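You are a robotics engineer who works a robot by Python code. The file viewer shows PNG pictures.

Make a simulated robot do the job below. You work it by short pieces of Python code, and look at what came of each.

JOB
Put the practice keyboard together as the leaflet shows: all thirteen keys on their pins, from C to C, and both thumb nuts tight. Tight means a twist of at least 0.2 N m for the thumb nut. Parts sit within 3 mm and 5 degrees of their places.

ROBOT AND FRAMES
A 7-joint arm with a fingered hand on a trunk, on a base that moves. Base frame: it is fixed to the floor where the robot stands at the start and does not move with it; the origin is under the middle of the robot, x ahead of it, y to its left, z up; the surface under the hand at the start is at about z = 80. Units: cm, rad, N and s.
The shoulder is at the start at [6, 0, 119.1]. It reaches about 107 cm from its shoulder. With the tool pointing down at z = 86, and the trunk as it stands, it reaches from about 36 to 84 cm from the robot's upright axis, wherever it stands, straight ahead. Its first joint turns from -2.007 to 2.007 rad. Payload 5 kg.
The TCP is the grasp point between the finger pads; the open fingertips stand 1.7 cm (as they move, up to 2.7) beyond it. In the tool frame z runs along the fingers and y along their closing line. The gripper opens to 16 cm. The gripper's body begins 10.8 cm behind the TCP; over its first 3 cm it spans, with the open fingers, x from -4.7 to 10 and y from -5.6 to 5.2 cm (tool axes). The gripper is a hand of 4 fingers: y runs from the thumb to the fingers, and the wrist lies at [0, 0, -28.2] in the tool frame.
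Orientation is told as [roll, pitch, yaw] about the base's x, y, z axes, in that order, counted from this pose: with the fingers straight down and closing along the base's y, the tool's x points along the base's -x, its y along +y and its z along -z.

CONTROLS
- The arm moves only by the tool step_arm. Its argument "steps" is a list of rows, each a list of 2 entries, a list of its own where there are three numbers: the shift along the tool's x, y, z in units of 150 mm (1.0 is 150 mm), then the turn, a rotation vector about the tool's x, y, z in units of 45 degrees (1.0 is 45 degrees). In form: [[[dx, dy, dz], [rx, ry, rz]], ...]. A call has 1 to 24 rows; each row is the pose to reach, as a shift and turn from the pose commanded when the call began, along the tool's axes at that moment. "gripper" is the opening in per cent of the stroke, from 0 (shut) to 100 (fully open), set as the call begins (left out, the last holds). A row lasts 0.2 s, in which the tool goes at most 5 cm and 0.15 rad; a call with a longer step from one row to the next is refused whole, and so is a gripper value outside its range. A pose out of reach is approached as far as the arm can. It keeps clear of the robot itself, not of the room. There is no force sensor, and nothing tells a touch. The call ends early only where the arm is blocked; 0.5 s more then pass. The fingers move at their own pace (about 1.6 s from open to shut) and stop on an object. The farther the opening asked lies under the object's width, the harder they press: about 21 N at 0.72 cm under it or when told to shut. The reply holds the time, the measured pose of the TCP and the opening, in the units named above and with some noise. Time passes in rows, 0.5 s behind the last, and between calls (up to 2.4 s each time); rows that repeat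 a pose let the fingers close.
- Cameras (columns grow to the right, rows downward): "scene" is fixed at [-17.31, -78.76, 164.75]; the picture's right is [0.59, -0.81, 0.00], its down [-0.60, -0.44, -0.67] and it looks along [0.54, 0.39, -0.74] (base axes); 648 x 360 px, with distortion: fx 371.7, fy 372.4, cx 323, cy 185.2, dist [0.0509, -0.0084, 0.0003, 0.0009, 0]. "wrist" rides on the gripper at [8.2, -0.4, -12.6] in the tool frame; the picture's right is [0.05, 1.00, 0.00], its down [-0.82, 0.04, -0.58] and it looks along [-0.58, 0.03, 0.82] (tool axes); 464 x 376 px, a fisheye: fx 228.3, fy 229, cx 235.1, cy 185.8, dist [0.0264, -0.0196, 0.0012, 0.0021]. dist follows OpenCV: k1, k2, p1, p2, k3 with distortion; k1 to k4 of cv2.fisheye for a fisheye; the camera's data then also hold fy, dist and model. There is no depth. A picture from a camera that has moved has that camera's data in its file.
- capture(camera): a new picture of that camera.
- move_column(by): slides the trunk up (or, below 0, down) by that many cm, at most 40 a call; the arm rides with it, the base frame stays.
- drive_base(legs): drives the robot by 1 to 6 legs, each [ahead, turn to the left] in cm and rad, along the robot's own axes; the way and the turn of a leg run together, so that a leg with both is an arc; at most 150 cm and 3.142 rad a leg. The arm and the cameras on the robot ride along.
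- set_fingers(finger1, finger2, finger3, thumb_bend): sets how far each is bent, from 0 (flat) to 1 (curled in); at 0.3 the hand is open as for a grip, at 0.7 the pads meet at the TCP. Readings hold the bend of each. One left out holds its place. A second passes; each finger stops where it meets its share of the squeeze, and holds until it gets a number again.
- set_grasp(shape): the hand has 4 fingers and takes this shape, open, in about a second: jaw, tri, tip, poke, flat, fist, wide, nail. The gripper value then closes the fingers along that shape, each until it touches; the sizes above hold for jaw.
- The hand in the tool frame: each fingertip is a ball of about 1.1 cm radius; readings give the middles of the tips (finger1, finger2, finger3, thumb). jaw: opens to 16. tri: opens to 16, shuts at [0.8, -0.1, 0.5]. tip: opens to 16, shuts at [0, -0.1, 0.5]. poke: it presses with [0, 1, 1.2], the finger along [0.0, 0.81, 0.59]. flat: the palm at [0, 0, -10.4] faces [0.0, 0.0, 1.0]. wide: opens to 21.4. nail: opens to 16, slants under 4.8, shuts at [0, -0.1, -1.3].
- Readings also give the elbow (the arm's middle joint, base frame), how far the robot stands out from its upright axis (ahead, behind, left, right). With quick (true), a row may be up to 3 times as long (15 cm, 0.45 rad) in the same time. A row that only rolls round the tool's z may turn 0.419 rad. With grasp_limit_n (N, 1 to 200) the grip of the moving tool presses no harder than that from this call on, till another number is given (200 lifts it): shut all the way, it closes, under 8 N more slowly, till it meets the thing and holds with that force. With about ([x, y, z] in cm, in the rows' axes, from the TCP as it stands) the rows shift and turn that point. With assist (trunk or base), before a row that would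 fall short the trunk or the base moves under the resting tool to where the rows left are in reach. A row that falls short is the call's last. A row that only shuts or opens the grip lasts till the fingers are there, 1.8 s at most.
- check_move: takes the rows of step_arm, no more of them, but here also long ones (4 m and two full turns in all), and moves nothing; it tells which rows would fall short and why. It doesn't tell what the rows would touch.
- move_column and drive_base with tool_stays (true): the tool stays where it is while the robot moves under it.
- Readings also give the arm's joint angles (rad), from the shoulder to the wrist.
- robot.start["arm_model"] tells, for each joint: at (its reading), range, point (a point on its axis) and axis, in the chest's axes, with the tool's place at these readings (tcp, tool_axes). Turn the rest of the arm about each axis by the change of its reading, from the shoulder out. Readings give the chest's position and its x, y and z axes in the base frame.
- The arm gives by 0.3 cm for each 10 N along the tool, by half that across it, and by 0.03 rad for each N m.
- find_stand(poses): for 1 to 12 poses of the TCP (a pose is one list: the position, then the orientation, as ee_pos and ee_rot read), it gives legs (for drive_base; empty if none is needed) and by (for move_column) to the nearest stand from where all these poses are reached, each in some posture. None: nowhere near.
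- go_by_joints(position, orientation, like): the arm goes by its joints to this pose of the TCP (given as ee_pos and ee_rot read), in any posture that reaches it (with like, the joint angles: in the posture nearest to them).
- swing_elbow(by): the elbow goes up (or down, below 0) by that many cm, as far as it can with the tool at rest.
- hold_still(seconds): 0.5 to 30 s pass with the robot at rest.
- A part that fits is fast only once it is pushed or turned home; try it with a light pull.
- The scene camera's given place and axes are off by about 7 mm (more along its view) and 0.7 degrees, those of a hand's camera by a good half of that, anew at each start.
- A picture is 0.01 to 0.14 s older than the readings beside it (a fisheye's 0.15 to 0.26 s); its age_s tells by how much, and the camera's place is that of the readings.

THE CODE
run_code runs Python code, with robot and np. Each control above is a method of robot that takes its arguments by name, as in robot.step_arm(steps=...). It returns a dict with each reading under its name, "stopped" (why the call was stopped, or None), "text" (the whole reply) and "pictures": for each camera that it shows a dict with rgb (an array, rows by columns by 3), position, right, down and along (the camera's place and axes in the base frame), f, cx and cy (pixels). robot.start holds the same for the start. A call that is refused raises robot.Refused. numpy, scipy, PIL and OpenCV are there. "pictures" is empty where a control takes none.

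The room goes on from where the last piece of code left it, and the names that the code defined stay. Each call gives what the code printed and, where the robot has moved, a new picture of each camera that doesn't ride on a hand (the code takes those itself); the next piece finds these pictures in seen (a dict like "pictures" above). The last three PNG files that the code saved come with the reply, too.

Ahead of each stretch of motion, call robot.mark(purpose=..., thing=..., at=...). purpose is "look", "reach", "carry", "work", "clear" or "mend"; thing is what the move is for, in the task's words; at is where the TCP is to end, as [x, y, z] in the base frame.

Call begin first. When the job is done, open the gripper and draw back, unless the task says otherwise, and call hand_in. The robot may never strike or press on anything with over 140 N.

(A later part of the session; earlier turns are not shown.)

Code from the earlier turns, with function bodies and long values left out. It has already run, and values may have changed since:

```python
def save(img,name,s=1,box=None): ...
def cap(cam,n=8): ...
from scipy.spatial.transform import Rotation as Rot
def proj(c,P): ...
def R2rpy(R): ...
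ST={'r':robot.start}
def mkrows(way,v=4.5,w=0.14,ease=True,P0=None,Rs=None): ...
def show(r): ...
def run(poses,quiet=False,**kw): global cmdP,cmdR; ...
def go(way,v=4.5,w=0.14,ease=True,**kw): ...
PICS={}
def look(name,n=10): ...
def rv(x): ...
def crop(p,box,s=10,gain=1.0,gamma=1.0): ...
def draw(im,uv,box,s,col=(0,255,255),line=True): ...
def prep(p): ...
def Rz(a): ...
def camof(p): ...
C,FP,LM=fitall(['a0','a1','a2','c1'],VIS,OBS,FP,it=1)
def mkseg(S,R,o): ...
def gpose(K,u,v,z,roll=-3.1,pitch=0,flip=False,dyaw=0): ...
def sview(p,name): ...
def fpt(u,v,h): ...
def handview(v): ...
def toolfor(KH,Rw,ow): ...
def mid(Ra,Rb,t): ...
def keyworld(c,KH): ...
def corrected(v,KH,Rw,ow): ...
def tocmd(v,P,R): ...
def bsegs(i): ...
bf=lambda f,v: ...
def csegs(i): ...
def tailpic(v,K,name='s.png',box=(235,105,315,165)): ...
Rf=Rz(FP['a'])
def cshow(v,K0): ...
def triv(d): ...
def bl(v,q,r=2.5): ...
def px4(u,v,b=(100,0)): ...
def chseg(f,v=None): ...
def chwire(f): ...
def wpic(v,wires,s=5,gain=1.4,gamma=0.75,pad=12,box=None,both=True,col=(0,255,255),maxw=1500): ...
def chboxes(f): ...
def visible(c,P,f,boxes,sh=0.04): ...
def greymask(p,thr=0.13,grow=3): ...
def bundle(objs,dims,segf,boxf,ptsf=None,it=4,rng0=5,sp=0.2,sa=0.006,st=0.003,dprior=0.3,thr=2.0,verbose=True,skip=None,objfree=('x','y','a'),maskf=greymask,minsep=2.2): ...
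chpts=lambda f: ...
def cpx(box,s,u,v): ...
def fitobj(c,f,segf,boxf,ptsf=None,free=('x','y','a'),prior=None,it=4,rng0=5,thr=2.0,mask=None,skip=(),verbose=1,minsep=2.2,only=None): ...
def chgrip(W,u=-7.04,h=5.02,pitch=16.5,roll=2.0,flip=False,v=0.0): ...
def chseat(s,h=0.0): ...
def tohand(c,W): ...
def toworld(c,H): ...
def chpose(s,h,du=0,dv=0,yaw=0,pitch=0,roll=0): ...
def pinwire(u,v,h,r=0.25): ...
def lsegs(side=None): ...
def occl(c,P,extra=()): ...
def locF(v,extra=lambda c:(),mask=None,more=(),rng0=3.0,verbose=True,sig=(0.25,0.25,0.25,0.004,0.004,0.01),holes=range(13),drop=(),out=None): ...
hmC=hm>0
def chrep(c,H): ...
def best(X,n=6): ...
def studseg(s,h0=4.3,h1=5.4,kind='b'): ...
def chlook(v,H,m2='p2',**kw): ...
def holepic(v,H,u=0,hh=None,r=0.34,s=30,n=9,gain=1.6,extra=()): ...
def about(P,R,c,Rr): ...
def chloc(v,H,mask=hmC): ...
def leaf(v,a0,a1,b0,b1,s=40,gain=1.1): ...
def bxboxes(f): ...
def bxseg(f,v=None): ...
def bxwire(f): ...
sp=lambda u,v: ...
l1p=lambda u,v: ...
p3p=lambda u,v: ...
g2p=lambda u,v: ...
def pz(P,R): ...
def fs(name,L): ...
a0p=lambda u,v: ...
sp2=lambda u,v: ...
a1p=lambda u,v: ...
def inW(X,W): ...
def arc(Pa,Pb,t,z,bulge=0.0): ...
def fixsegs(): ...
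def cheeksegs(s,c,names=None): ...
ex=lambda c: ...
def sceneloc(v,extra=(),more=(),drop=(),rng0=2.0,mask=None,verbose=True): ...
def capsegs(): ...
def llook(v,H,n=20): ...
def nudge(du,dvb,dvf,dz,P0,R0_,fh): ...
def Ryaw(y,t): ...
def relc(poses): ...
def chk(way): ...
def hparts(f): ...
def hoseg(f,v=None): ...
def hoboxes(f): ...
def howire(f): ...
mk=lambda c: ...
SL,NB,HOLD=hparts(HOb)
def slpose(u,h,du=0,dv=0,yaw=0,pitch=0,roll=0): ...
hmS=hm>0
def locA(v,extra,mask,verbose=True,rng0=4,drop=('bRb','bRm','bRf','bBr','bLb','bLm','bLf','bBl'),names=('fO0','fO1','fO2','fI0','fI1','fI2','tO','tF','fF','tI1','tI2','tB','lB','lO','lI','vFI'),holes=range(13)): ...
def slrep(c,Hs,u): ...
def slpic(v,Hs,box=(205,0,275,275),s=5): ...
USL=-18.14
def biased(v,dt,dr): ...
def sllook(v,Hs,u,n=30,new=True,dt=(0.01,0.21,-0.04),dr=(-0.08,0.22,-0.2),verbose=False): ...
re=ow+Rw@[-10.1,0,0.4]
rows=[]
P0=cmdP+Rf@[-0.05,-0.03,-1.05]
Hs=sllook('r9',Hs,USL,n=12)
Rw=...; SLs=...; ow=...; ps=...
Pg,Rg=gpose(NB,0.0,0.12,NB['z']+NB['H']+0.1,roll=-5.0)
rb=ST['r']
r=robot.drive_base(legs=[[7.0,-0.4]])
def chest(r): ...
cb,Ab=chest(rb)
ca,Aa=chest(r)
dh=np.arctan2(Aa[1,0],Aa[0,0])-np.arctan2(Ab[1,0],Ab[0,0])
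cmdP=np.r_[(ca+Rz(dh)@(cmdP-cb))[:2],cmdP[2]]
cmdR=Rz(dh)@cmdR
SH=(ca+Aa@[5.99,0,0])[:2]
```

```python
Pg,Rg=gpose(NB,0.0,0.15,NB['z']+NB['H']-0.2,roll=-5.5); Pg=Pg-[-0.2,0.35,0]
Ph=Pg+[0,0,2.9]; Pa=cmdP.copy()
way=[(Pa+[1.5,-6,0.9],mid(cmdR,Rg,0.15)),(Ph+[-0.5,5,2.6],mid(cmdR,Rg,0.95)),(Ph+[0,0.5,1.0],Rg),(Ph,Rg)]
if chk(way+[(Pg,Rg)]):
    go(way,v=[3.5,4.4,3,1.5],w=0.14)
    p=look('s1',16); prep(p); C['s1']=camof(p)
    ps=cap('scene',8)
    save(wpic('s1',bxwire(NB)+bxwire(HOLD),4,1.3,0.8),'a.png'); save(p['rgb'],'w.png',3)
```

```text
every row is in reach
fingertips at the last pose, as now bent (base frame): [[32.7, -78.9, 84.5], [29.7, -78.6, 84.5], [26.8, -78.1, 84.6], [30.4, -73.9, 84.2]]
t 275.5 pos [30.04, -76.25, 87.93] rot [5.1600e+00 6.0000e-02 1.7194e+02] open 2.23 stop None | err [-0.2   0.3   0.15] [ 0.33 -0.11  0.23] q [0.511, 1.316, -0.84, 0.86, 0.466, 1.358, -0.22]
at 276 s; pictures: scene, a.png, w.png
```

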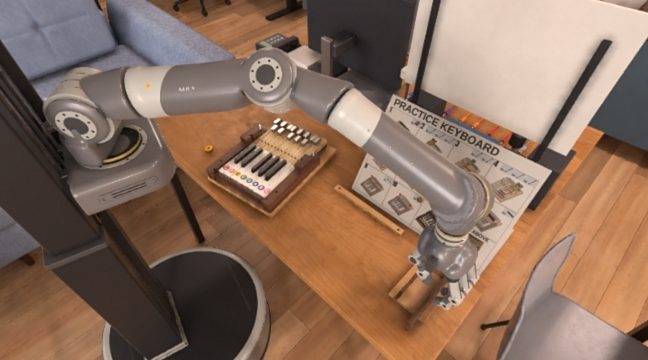

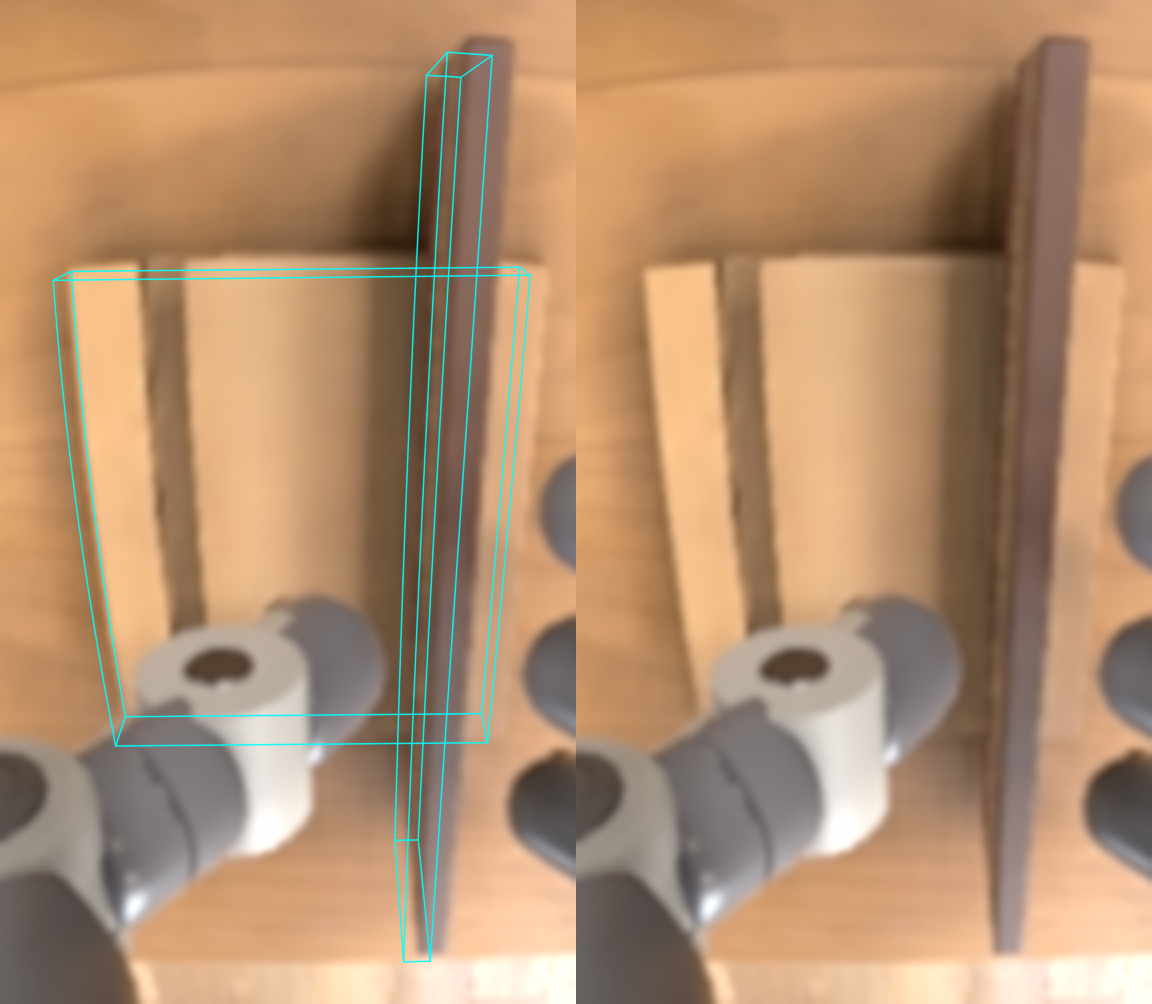

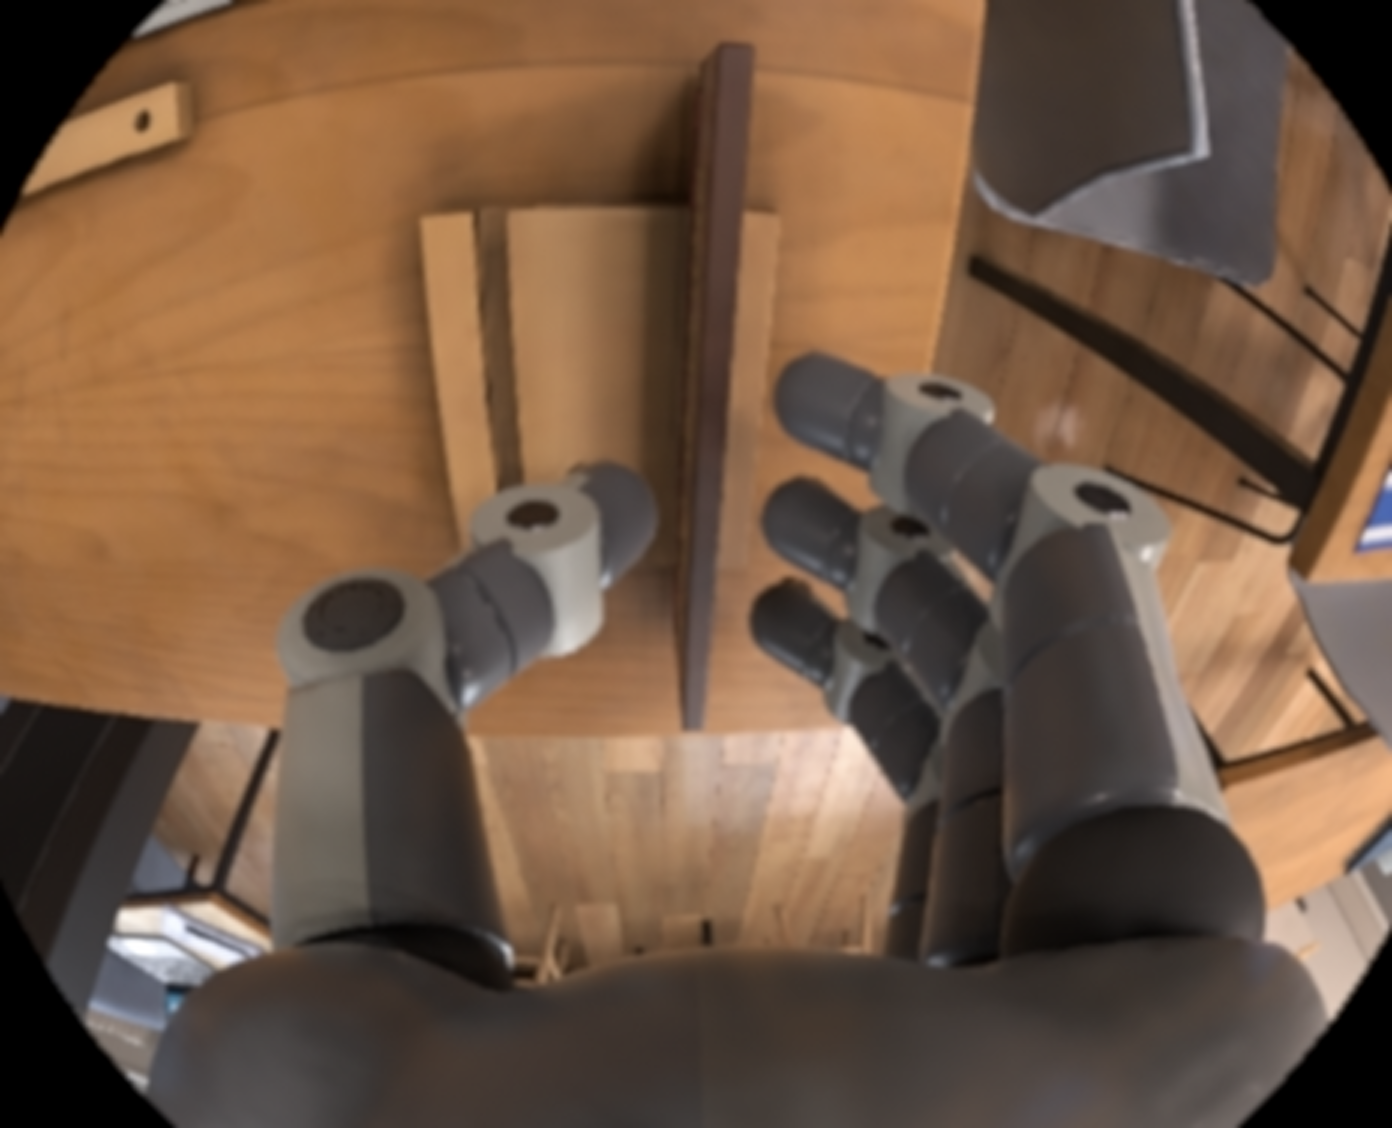

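```python
N0=dict(NB); N0['x']+=0.2; N0['y']-=0.35
Nn=fitobj(C['s1'],N0,bxseg,bxboxes,None,free=('x','y','z','a','r'),prior=dict(z=0.15,r=0.02),verbose=2,rng0=2.2,mask=hmC,minsep=1.5,skip=('bL1','bL2','bR0','bR1','bR2','bR3'))
ps=cap('scene',40); sview(ps,'Ss1'); save(wpic('Ss1',bxwire(SLs)+chwire(chseat(-1)),10,1.2,0.85,box=(200,140,290,220)),'s.png')
P,R=tocmd('s1',*gpose(Nn,0.0,0.08,Nn['z']+Nn['H']-0.2,roll=-5.5,dyaw=-0.2))
print(P-cmdP,np.degrees(Rot.from_matrix(R@cmdR.T).as_rotvec()))
go([(P,R)],v=1.0,quiet=True); r=run([(P,R)],gripper=0); print(r['bend'],r['fingertips'])
p=look('s2',16); prep(p); C['s2']=camof(p); hv=handview('s2')
H0=tohand(dict(tP=P+C['s1']['tP']-PICS['s1']['cP'],tR=C['s1']['tR']@PICS['s1']['cR'].T@R),dict(Nn,r=0)); print({k:round(float(np.degrees(H0[k]) if k in 'apr' else H0[k]),2) for k in 'xyzapr'})
Hn=fitobj(C[hv],H0,bxseg,bxboxes,None,free=('x','y','z','a','p','r'),prior=dict(r=0.03,z=0.1,p=0.005),verbose=2,rng0=3,mask=hmS,minsep=1.5,skip=('bL1','bL2'))
save(wpic(hv,bxwire(Hn),5),'a.png')
```

```text
59 rms 0.45 [] tL0 0.1(4) bL0 0.0(4) tL1 -0.3(5) tL2 -0.1(5) tL3 -0.1(5) bL3 -0.2(5) vLP 0.1(4) vLM -0.1(1) tR0 0.4(4) tR1 0.1(5) tR2 0.3(5) tR3 0.1(5) vRP 1.2(1) eP 0.0(3) eM 0.1(3)
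x=30.273(0.016) y=-76.780(0.021) z=80.446(0.039) a=-8.090(0.075) r=-0.202(0.271)
[ 0.17705547 -0.45429424 -2.90805095] [-0.33174739  0.10552878 -0.23519645]
t 278.2 pos [30.32, -76.7, 84.9] rot [5.7300e+00 6.0000e-02 1.7126e+02] open 0.28 stop None | err [-0.1   0.31  0.03] [ 0.1  -0.13 -0.22] q [0.508, 1.396, -0.885, 0.824, 0.555, 1.326, -0.204]
[0.7, 0.7, 0.69, 0.69] [[2.99, 1.14, 0.54], [-0.03, 1.22, 0.57], [-3.05, 1.23, 0.59], [-0.01, -1.35, 0.31]]
{'x': 0.0, 'y': 0.35, 'z': -4.49, 'a': 0.2, 'p': -0.02, 'r': 5.5}
50 rms 0.42 [] tL0 -0.1(4) bL0 -0.2(4) tL1 -0.1(4) tL2 -0.3(3) tL3 -0.1(5) bL3 0.7(4) vLP 0.1(4) vLM -0.6(2) tR0 0.5(5) tR1 0.5(2) tR2 0.2(1) tR3 0.2(5) vRP 0.8(1) eP 0.1(3) eM 0.0(3)
x=-0.063(0.016) y=0.401(0.019) z=-4.490(0.044) a=0.896(0.065) p=-0.051(0.248) r=8.122(0.251)
at 278 s; pictures: scene, s.png, a.png
```

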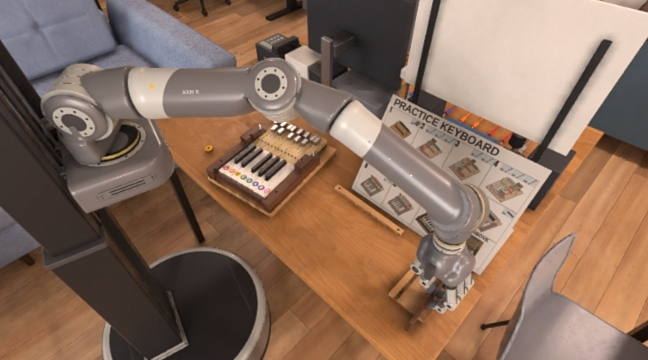

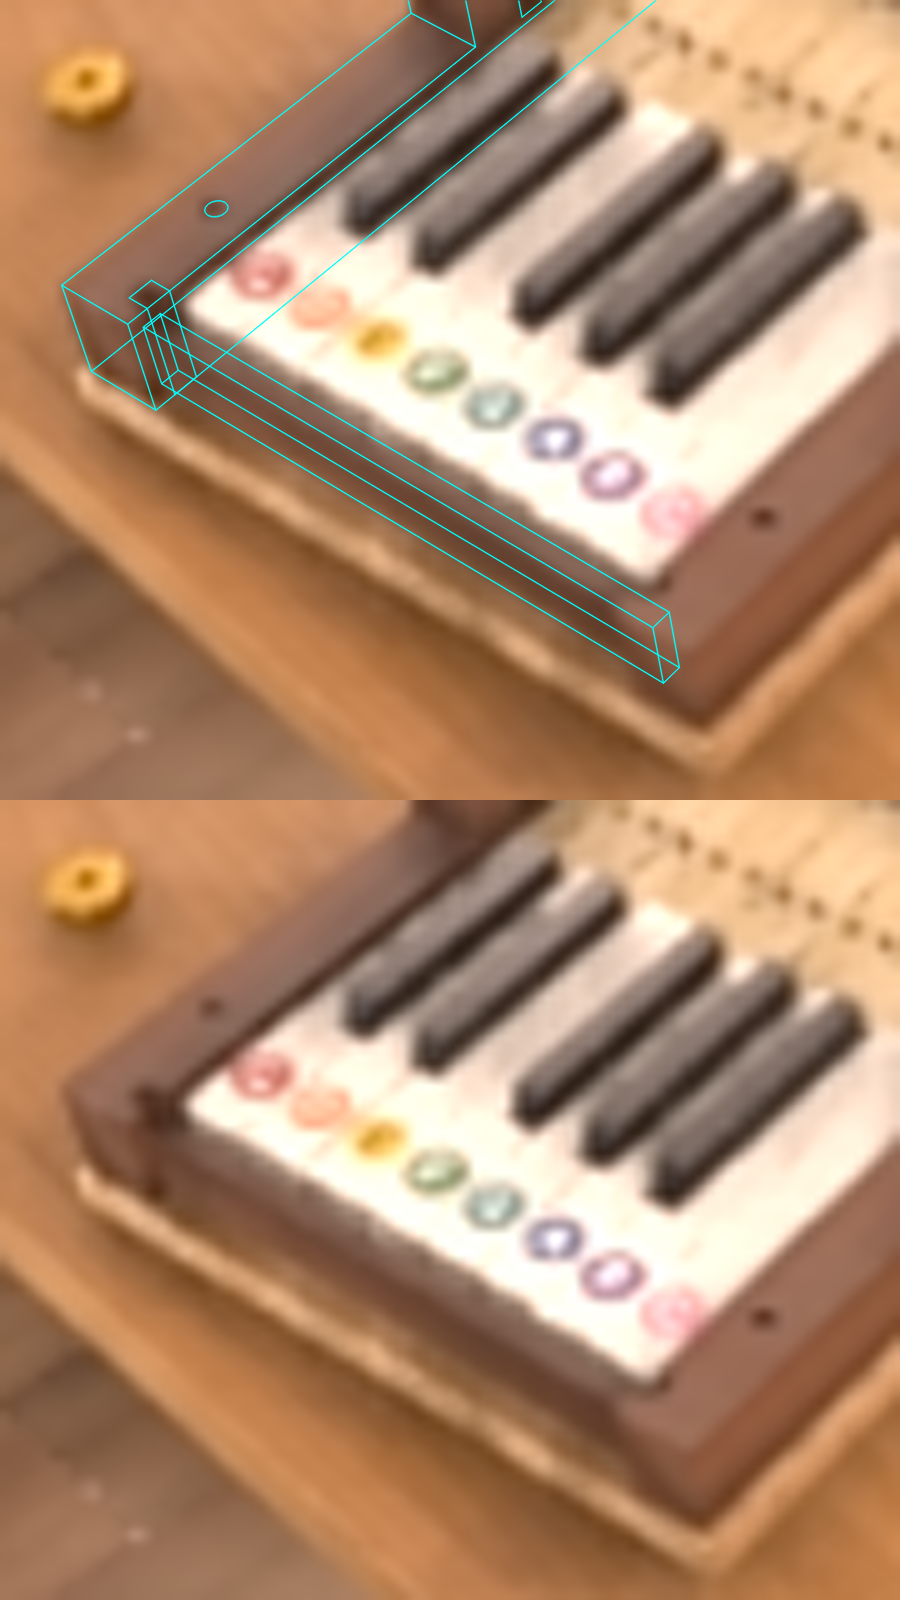

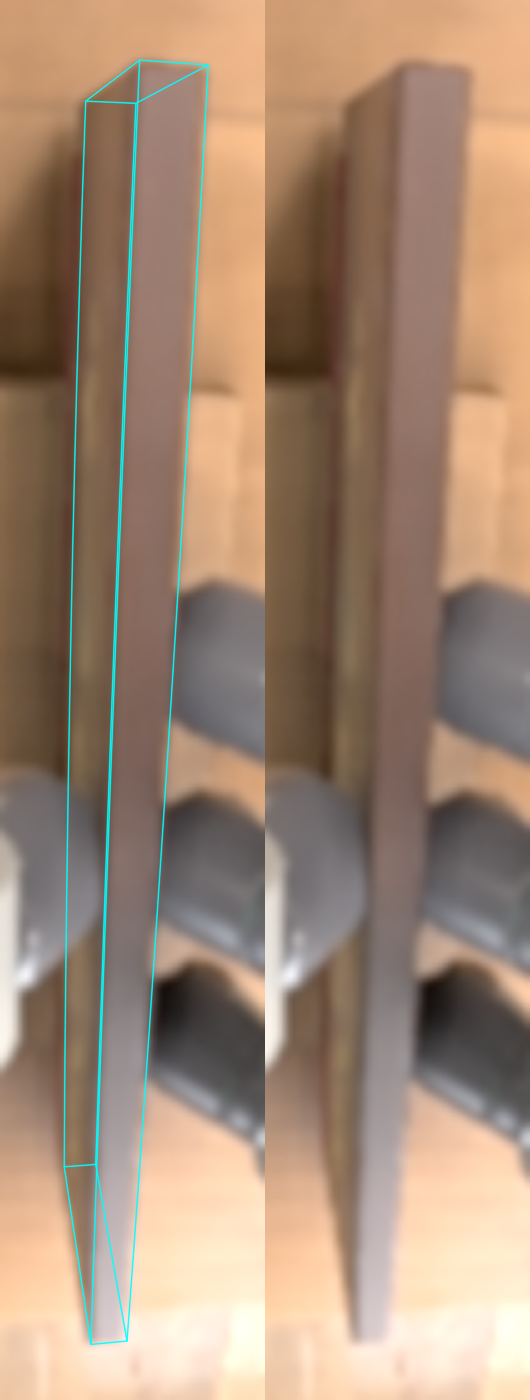

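```python
HN=dict(Hn); Hc=dict(Hn,r=np.radians(8.5),y=0.43)
UNB=-1.92
P,R=toolfor(Hc,*slpose(UNB,6.6)); P=P-[-0.05,0.45,0.0]; Pa=cmdP.copy()
way=[(Pa+[0,0,1.3],None),(Pa+[0.2,1.5,4.0],mid(cmdR,R,0.02)),(Pa+[1.2,9,7.3],mid(cmdR,R,0.12)),(np.array([37.0,-42,93.8]),mid(cmdR,R,0.64)),(P+[-1.2,-4.5,1.3],mid(cmdR,R,0.98)),(P+[-0.1,-0.5,0.7],R),(P,R)]
rows=mkrows(way,[0.8,2.4,3.6,4.2,4.2,2.8,1.0],0.135); print(len(rows),P)
if chk(way+[(P-[0,0,3.2],R)]):
    robot.mark(purpose='carry',thing='name board',at=list(map(float,P-[0,0,3.1])))
    run(rows)
    p=look('s3',30); prep(p); C['s3']=camof(p); hv=handview('s3')
    Hn=fitobj(C[hv],Hc,bxseg,bxboxes,None,free=('x','y','z','a','p','r'),prior=dict(r=0.04,z=0.08,p=0.008),verbose=2,rng0=3,mask=hmS,minsep=1.5,skip=('bL1','bL2'))
    im=crop(p,(0,0,464,320),3,1.2,0.85); c=C['s3']
    for w in chwire(chseat(1))+chwire(chseat(-1)): draw(im,proj(c,w),np.array([0,0]),3,(255,0,0))
    save(im,'w.png'); save(wpic(hv,bxwire(Hn),5),'a.png')
```

```text
21 [ 43.20843012 -16.76084509  92.63051484]
every row is in reach
fingertips at the last pose, as now bent (base frame): [[44.2, -13.5, 89.3], [44.3, -16.5, 89.3], [44.3, -19.5, 89.3], [41.7, -16.5, 89.1]]
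t 282.9 pos [43.01, -16.57, 92.96] rot [ 8.710e+00  6.000e-02 -9.047e+01] open 0.27 stop None | err [-0.2   0.19  0.33] [-0.03 -0.21 -0.19] q [-0.435, 0.354, -0.431, 2.41, 0.562, 0.382, -1.072]
48 rms 0.55 [] tL0 -0.4(4) bL0 0.3(2) tL1 0.1(4) tL2 0.3(3) tL3 0.9(5) bL3 -0.3(5) vLP -0.2(3) vLM -0.1(2) tR0 0.1(5) tR1 -0.0(2) tR2 0.0(1) tR3 -0.1(5) vRP 1.2(1) eP -0.0(3) eM 0.0(3)
x=-0.092(0.019) y=0.431(0.020) z=-4.467(0.050) a=0.808(0.072) p=0.121(0.334) r=8.571(0.271)
at 283 s; pictures: scene, w.png, a.png
```

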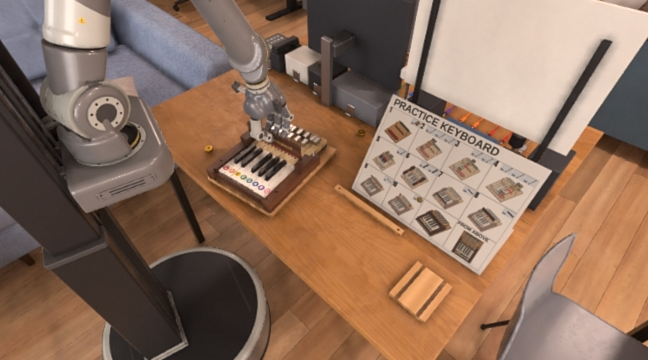

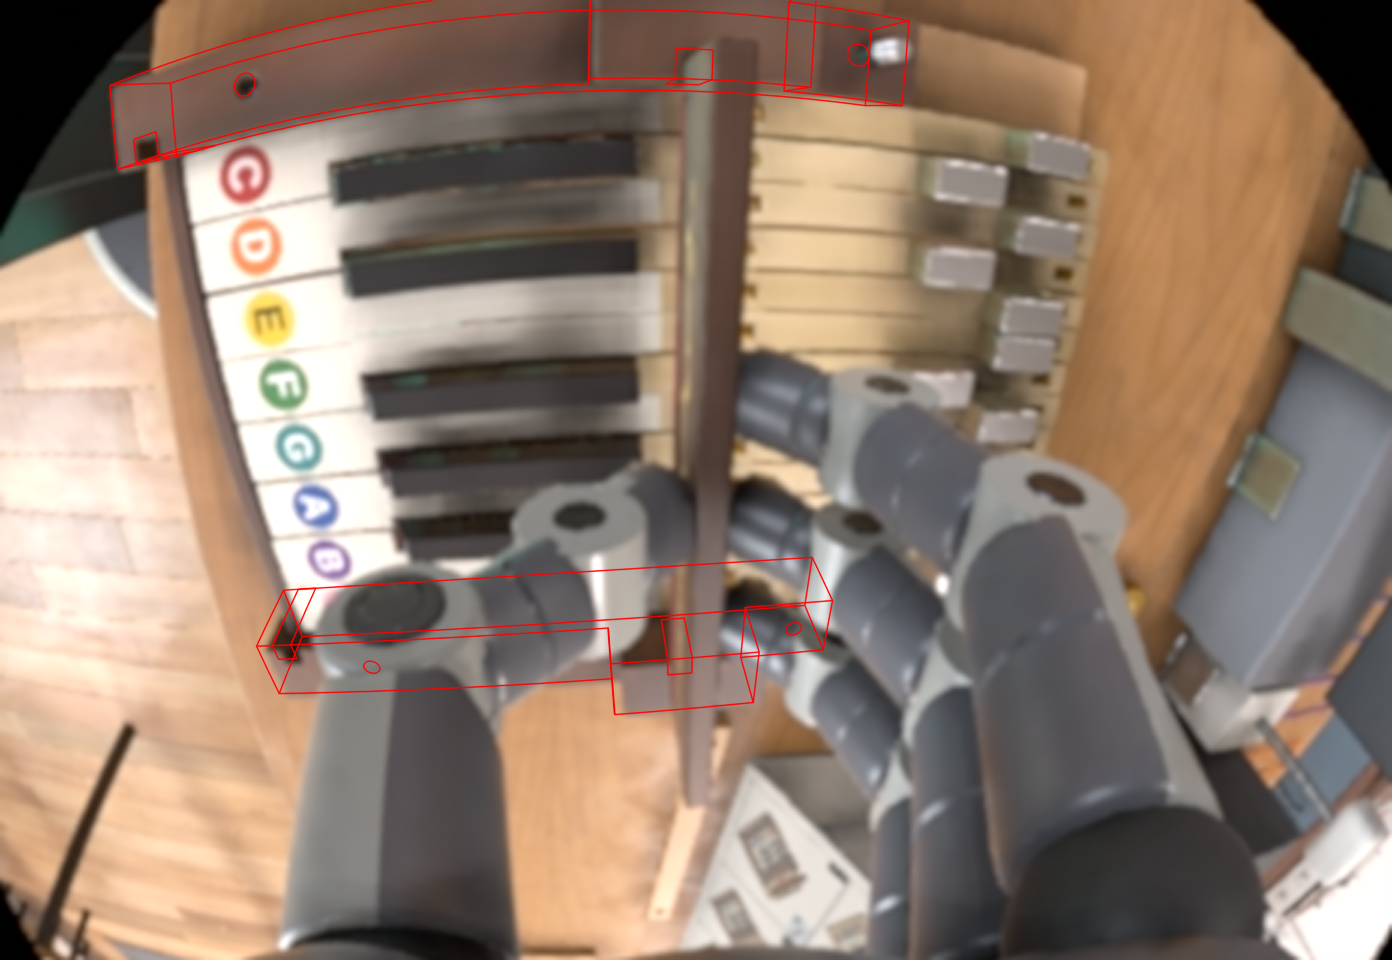

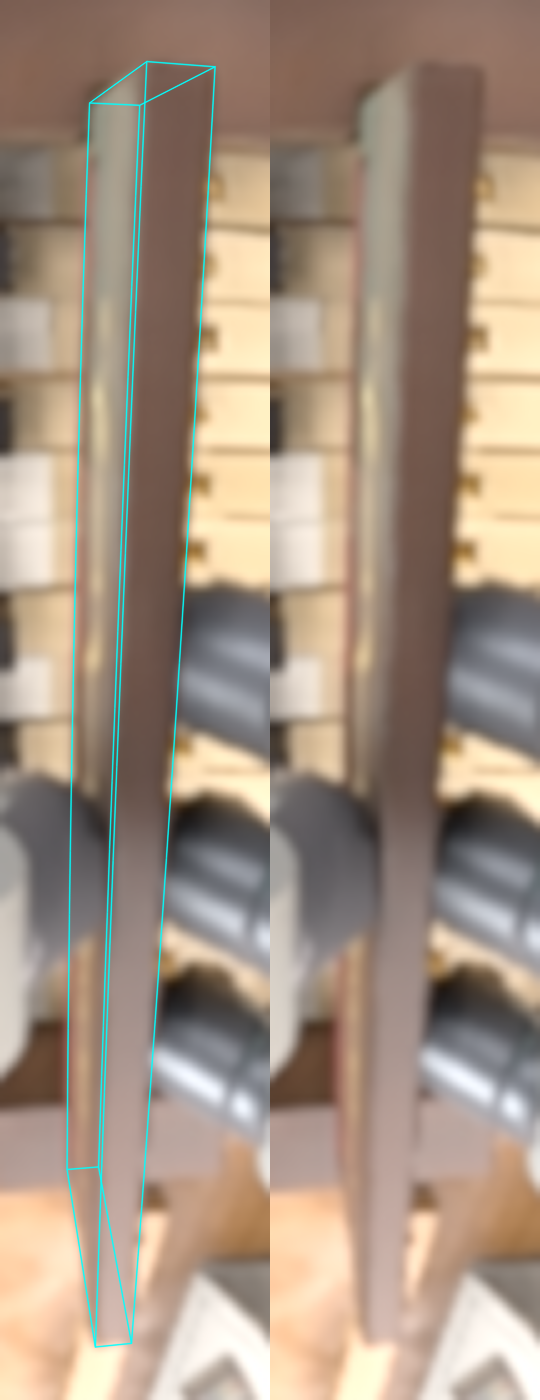

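```python
NM=('fO0','fO1','fO2','fI0','fI1','fI2','tO','tF','fF','tI1','tI2','tB','lB','lO','lI','vFI','v2I','v1I','s0','s1','sD')
def nblook(v,Hn,u,n=30,new=True,dt=(0.0,0.15,-0.1),dr=(0,0,-0.1),verbose=False,rng0=3.0):
    p=look(v,n) if new else PICS[v]; prep(p); hv=handview(v); biased(v,np.array(dt),np.array(dr))
    Hn=fitobj(C[hv],Hn,bxseg,bxboxes,None,free=('x','y','z','a','p','r'),prior=dict(r=0.02,z=0.05,p=0.012,x=0.1),verbose=1,rng0=2.2,mask=hmS,minsep=1.5,skip=('bL1','bL2','bL0','bL3'))
    c=locA(v,lambda c:[(toworld(c,Hn),bxboxes(Hn))],hmS,rng0=rng0,verbose=verbose,holes=(),names=NM); slrep(c,Hn,u); return Hn
Hn=nblook('s3',Hn,UNB,new=False,verbose=True)
save(np.vstack([slpic('s3',Hn,(190,0,280,40),9),slpic('s3',Hn,(190,195,280,275),9)]),'b.png')
```

```text
41 rms 0.54 [] 
x=-0.092(0.019) y=0.411(0.047) z=-4.468(0.042) a=0.826(0.077) p=0.155(0.334) r=8.329(0.600)
 bF -0.97/0.35(11) g0 0.23/0.08(2) g1 -0.05/0.00(1) g2 -0.09/0.07(2) g3 -0.35/0.03(2) g4 0.31/0.03(2) g5 0.33/0.10(2) g6 - g7 - g8 - g9 - g10 - g11 - hg1 0.06/0.02(3) hh1 0.13/0.01(2) hg2 -0.17/0.05(3) hh2 -0.10/0.01(2) hg3 -0.14/0.08(3) hh3 -0.41/0.00(2) hg4 0.16/0.10(3) hh4 0.33/0.05(2) hg5 0.03/0.02(3) hh5 0.12/0.01(2) hg6 -0.15/0.14(3) hh6 -0.15/0.17(2) hg7 -0.04/0.21(2) hh7 - wf0 -0.18/0.06(3) wf1 -0.05/0.04(3) wf2 -0.02/0.02(3) wf3 -0.01/0.06(3) wf4 -0.10/0.06(3) wf5 -0.01/0.06(3) wf6 -0.84/0.05(3) wf7 -1.11/0.00(2) c+1lI - c+1lO - c+1lB - c+1tB 0.12/0.00(1) c+1tF 0.68/0.02(3) c+1tO -0.22/0.05(4) c+1tI1 - c+1tI2 0.07/0.03(2) c+1fF -0.00/0.21(4) c+1vFI 0.55/0.40(4) c+1v1I - c+1v2I - c+1fI0 - c+1fO0 0.11/0.00(1) c+1fI1 - c+1fO1 - c+1fI2 - c+1fO2 - c-1lI 0.69/0.13(5) c-1lO 0.31/0.29(2) c-1lB -0.60/0.06(2) c-1tB 0.30/0.09(3) c-1tF 0.86/0.06(3) c-1tO - c-1tI1 -0.92/0.00(1) c-1tI2 - c-1fF 1.04/0.00(1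) c-1vFI -0.69/0.56(4) c-1v1I -1.21/0.09(3) c-1v2I 0.05/0.15(2) c-1fI0 -0.91/0.06(2) c-1fO0 - c-1fI1 - c-1fO1 -0.22/0.12(4) c-1fI2 0.36/0.00(1) c-1fO2 -0.31/0.08(4)
s3 true-cmd [-0.269  0.243  0.121] [-0.29  0.65 -0.53] true-read [-0.12  -0.058 -0.08 ] [-0.26  0.86 -0.24] sd [0.021 0.018 0.024] [0.1  0.11 0.04]
left bottom [-0.148 -0.259  6.659] top [-0.108 -0.22  11.359]
right bottom [-0.37  -0.257  6.829] top [-0.329 -0.218 11.528]
rpy [ 0.49  0.48 -0.63]
at 283 s; pictures: b.png
```

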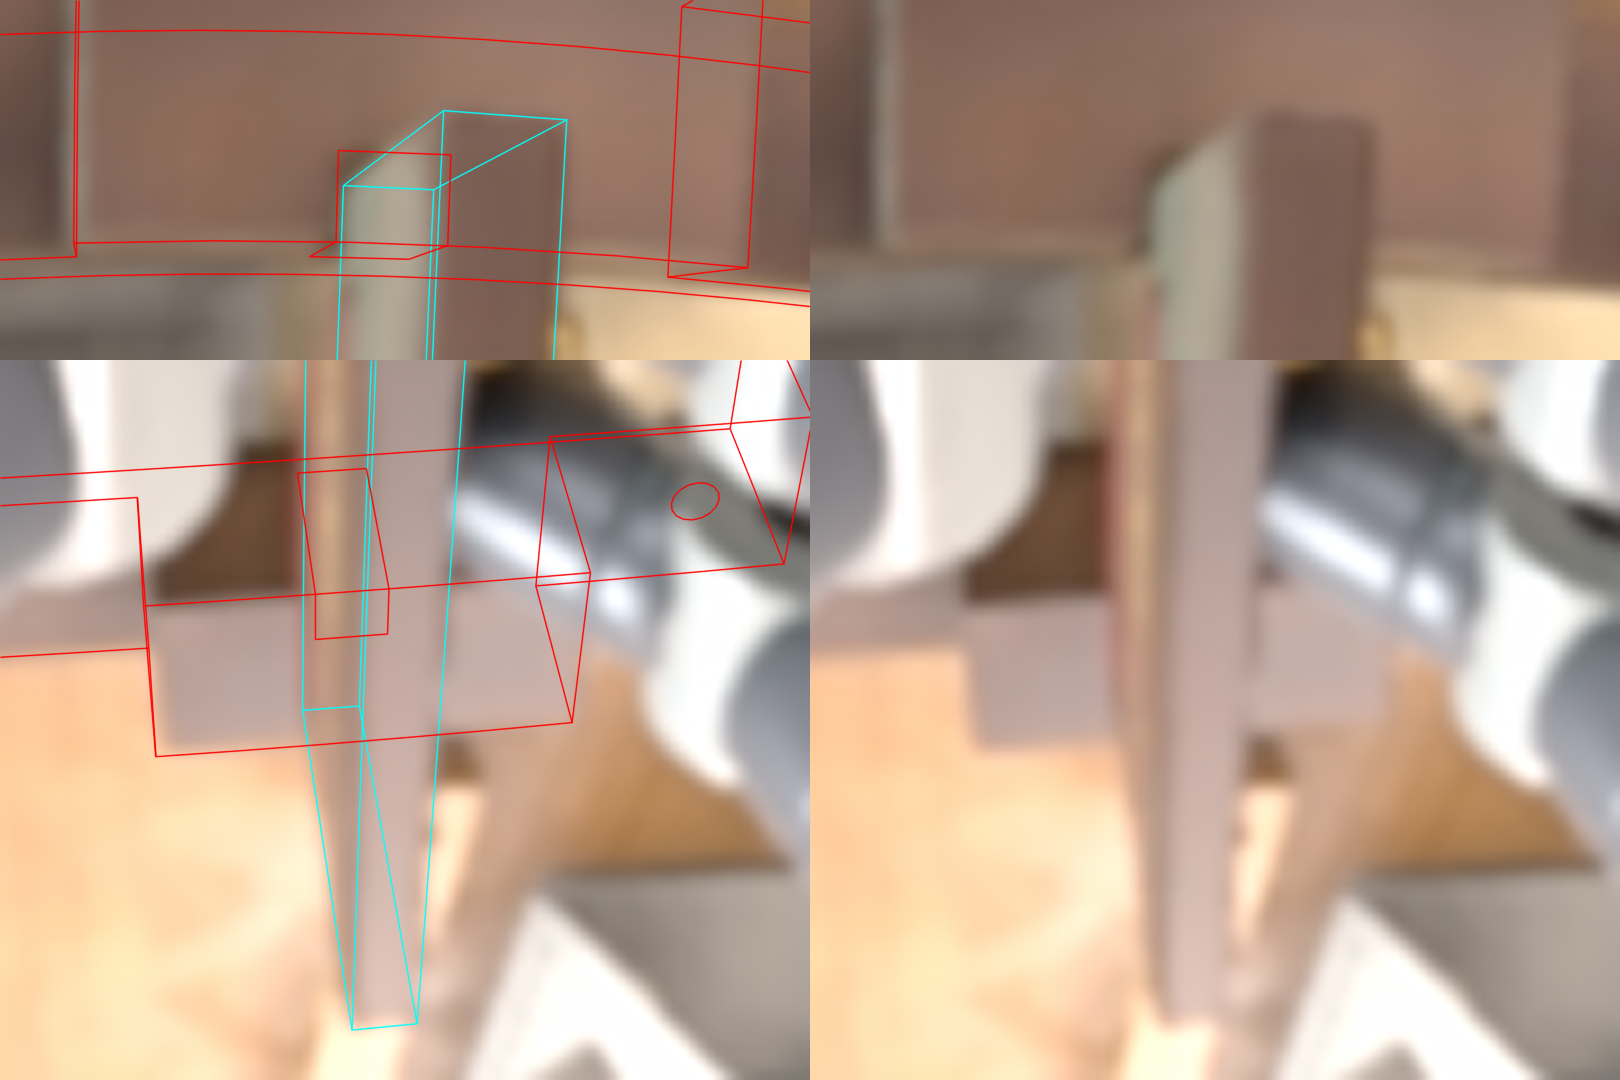

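```python
NL=('tO','tF','tI1','tI2','tB','lB','lO','v2I','s0','s1','sD')
def locL(v,extra,mask,rng0=2.5,verbose=False,names=NL):
    c0=camof(PICS[v]); Rw=Rz(FP['a'])
    gaps=list(mkseg([('q%d'%j,[1.0,FP['v0']-(j+0.5)*FP['pitch'],2.89],[4.5,FP['v0']-(j+0.5)*FP['pitch'],2.89],'r',4) for j in range(6)],Rw,fpt(0,0,0)).items())
    return locF(v,extra=extra,mask=mask,rng0=rng0,drop=list(lsegs()),more=gaps+cheeksegs(1,c0,names)+cheeksegs(-1,c0,names),sig=(0.3,0.3,0.1,0.0012,0.0012,0.006),verbose=verbose,holes=())
def nblook(v,Hn,u,n=30,new=True,dt=(0.0,0.0,-0.1),dr=(0,0.1,-0.2),verbose=False,rng0=2.5):
    p=look(v,n) if new else PICS[v]; prep(p); hv=handview(v); biased(v,np.array(dt),np.array(dr))
    Hn=fitobj(C[hv],Hn,bxseg,bxboxes,None,free=('x','y','z','a','p','r'),prior=dict(r=0.008,z=0.05,p=0.012,x=0.1),verbose=1,rng0=2.2,mask=hmS,minsep=1.5,skip=('bL1','bL2','bL0','bL3'))
    c=locL(v,lambda c:[(toworld(c,Hn),bxboxes(Hn))],hmS,rng0=rng0,verbose=verbose); slrep(c,Hn,u)
    save(np.vstack([slpic(v,Hn,(190,0,280,40),9),slpic(v,Hn,(190,195,280,275),9)]),'b.png'); return Hn
Hn=nblook('s3',dict(Hn,r=np.radians(8.5)),UNB,new=False,verbose=True)
Pt,Rt=corrected('s3',Hn,*slpose(UNB,6.15,du=0.0,dv=0.02))
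print(Pt-cmdP,np.degrees(Rot.from_matrix(Rt@cmdR.T).as_rotvec()))
if np.linalg.norm((Pt-cmdP)[:2])<0.7 and abs(Pt[2]-cmdP[2])<0.9:
    go([(Pt,Rt)],v=0.25); Hn=nblook('s4',Hn,UNB,verbose=True)
```

```text
41 rms 0.55 [] 
x=-0.094(0.018) y=0.419(0.031) z=-4.469(0.042) a=0.828(0.077) p=0.170(0.330) r=8.435(0.386)
 q0 0.15/0.08(4) q1 0.07/0.14(3) q2 -0.18/0.02(4) q3 -0.43/0.05(4) q4 0.15/0.21(4) q5 0.11/0.04(3) c+1lO - c+1lB - c+1tB -0.31/0.00(1) c+1tF 0.16/0.03(3) c+1tO -0.26/0.20(3) c+1tI1 - c+1tI2 -0.07/0.12(2) c+1v2I - c-1lO 0.05/0.35(2) c-1lB -0.55/0.85(3) c-1tB -0.31/0.10(3) c-1tF 0.53/0.09(3) c-1tO - c-1tI1 -1.08/0.00(1) c-1tI2 1.02/0.00(1) c-1v2I 0.14/0.00(1)
s3 true-cmd [-0.357  0.263  0.143] [-0.23 -0.08 -0.76] true-read [-0.207  0.112 -0.058] [-0.2   0.03 -0.37] sd [0.017 0.031 0.033] [0.2  0.08 0.08]
left bottom [-0.145 -0.236  6.689] top [-0.156 -0.2   11.389]
right bottom [-0.449 -0.233  6.843] top [-0.46  -0.198 11.543]
rpy [-0.14  0.44 -0.86]
[ 0.30431146  0.22034132 -0.61483007] [0.43490355 0.14448288 0.86063393]
t 283.9 pos [43.43, -16.23, 92.34] rot [  8.37   0.34 -89.5 ] open 0.27 stop None | err [-0.08  0.31  0.32] [-0.17 -0.01 -0.08] q [-0.415, 0.375, -0.403, 2.398, 0.581, 0.379, -1.098]
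40 rms 0.58 [] 
x=-0.092(0.018) y=0.421(0.032) z=-4.469(0.042) a=0.730(0.090) p=0.192(0.333) r=8.279(0.400)
 q0 0.23/0.08(4) q1 -0.04/0.14(4) q2 -0.16/0.09(4) q3 -0.61/0.09(4) q4 -0.18/0.07(4) q5 - c+1lO - c+1lB - c+1tB -0.20/0.48(3) c+1tF 0.14/0.14(4) c+1tO -0.28/0.23(4) c+1tI1 - c+1tI2 -0.15/0.10(3) c+1s1 0.12/0.00(2) c+1v2I 0.31/0.00(1) c-1lO -0.07/0.42(2) c-1lB -0.48/1.01(3) c-1tB -0.02/0.03(2) c-1tF 0.67/0.05(3) c-1tO - c-1tI1 - c-1tI2 -0.89/0.20(2) c-1s1 0.16/0.08(2) c-1v2I -0.52/0.14(2)
s4 true-cmd [-0.269  0.376  0.155] [-0.26  0.15 -0.57] true-read [-0.167  0.151 -0.009] [-0.09  0.06 -0.29] sd [0.014 0.019 0.029] [0.12 0.1  0.06]
left bottom [0.054 0.132 6.154] top [ 0.06   0.135 10.854]
right bottom [0.087 0.132 6.168] top [ 0.093  0.135 10.868]
rpy [0.07 0.04 0.09]
at 284 s; pictures: scene, b.png
```

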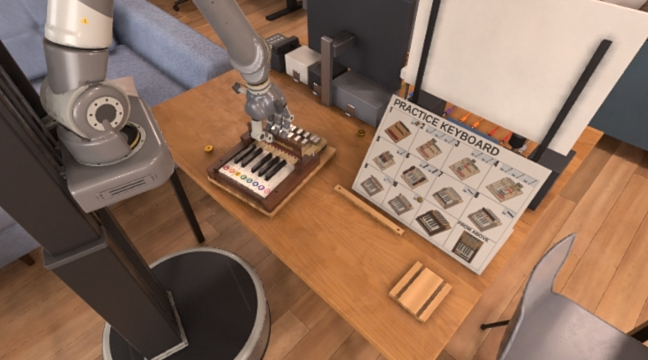

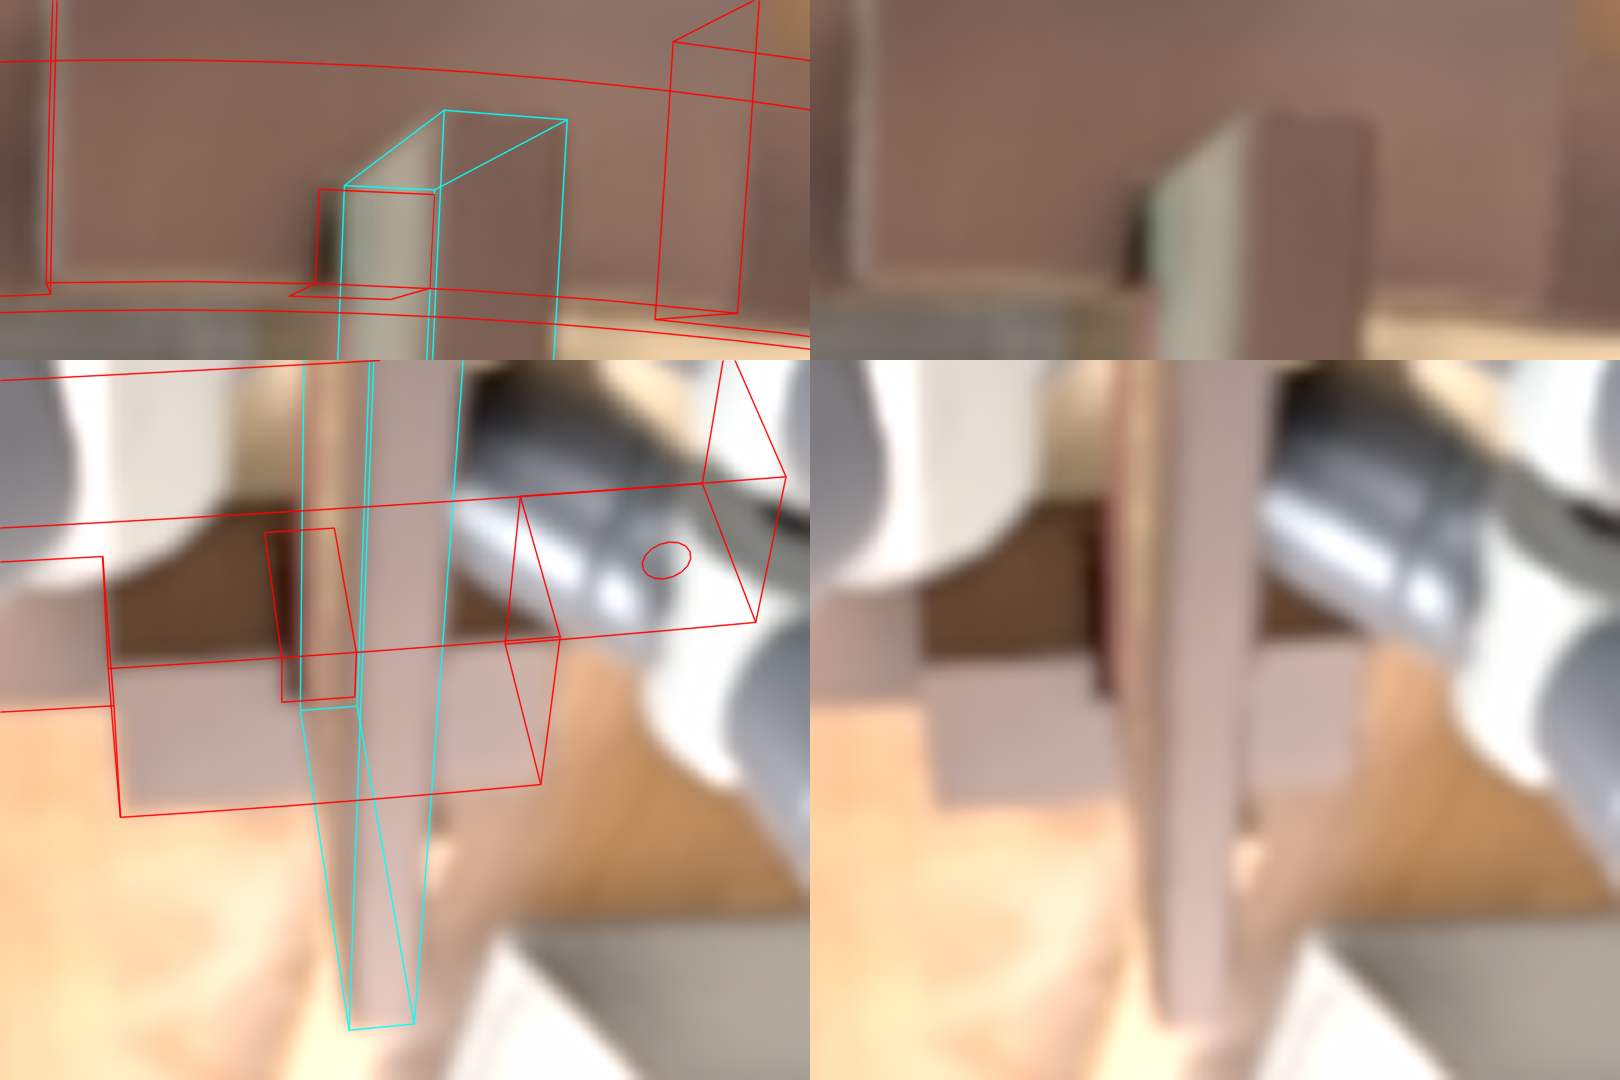

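```python
import inspect
print(cmdP,R2rpy(cmdR),Hn)
```

```text
[ 43.51274158 -16.54050377  92.01568477] [ 0.14584693  0.00902458 -1.56068421] {'x': np.float64(-0.09167242458074555), 'y': np.float64(0.42061044911842405), 'z': np.float64(-4.468925770795617), 'a': np.float64(0.012742112186978655), 'L': 20.25, 't': np.float64(0.6971564818727415), 'H': 4.7, 'p': np.float64(0.0033491317629084643), 'r': np.float64(0.1444983624249354)}
at 284 s; pictures: none, as the robot has not moved
```

```python
robot.mark(purpose='carry',thing='name board',at=[float(x) for x in cmdP+Rf@np.array([-0.07,-0.11,-2.65])])
d=Rf@np.array([-0.07,-0.11,0])
P=cmdP.copy()
r=run([(P+d+[0,0,-0.1],cmdR),(P+d+[0,0,-0.25],cmdR),(P+d+[0,0,-0.5],cmdR),(P+d+[0,0,-0.8],cmdR)])
Hn=nblook('s5',Hn,UNB)
```

```text
t 285.1 pos [43.31, -16.23, 91.62] rot [  8.37   0.34 -89.5 ] open 0.27 stop None | err [-0.13  0.42  0.4 ] [-0.17 -0.01 -0.08] q [-0.38, 0.394, -0.368, 2.4, 0.62, 0.354, -1.126]
41 rms 0.42 [] 
x=-0.113(0.019) y=0.410(0.031) z=-4.460(0.042) a=0.742(0.076) p=0.356(0.333) r=8.159(0.382)
s5 true-cmd [-0.235  0.418  0.144] [-0.22  0.12 -0.66] true-read [-0.087  0.072 -0.125] [-0.05  0.03 -0.39] sd [0.012 0.014 0.024] [0.08 0.08 0.05]
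left bottom [0.048 0.045 5.331] top [ 0.042  0.058 10.031]
right bottom [0.043 0.045 5.389] top [ 0.037  0.058 10.089]
rpy [-0.08  0.16 -0.01]
at 285 s; pictures: scene, b.png
```

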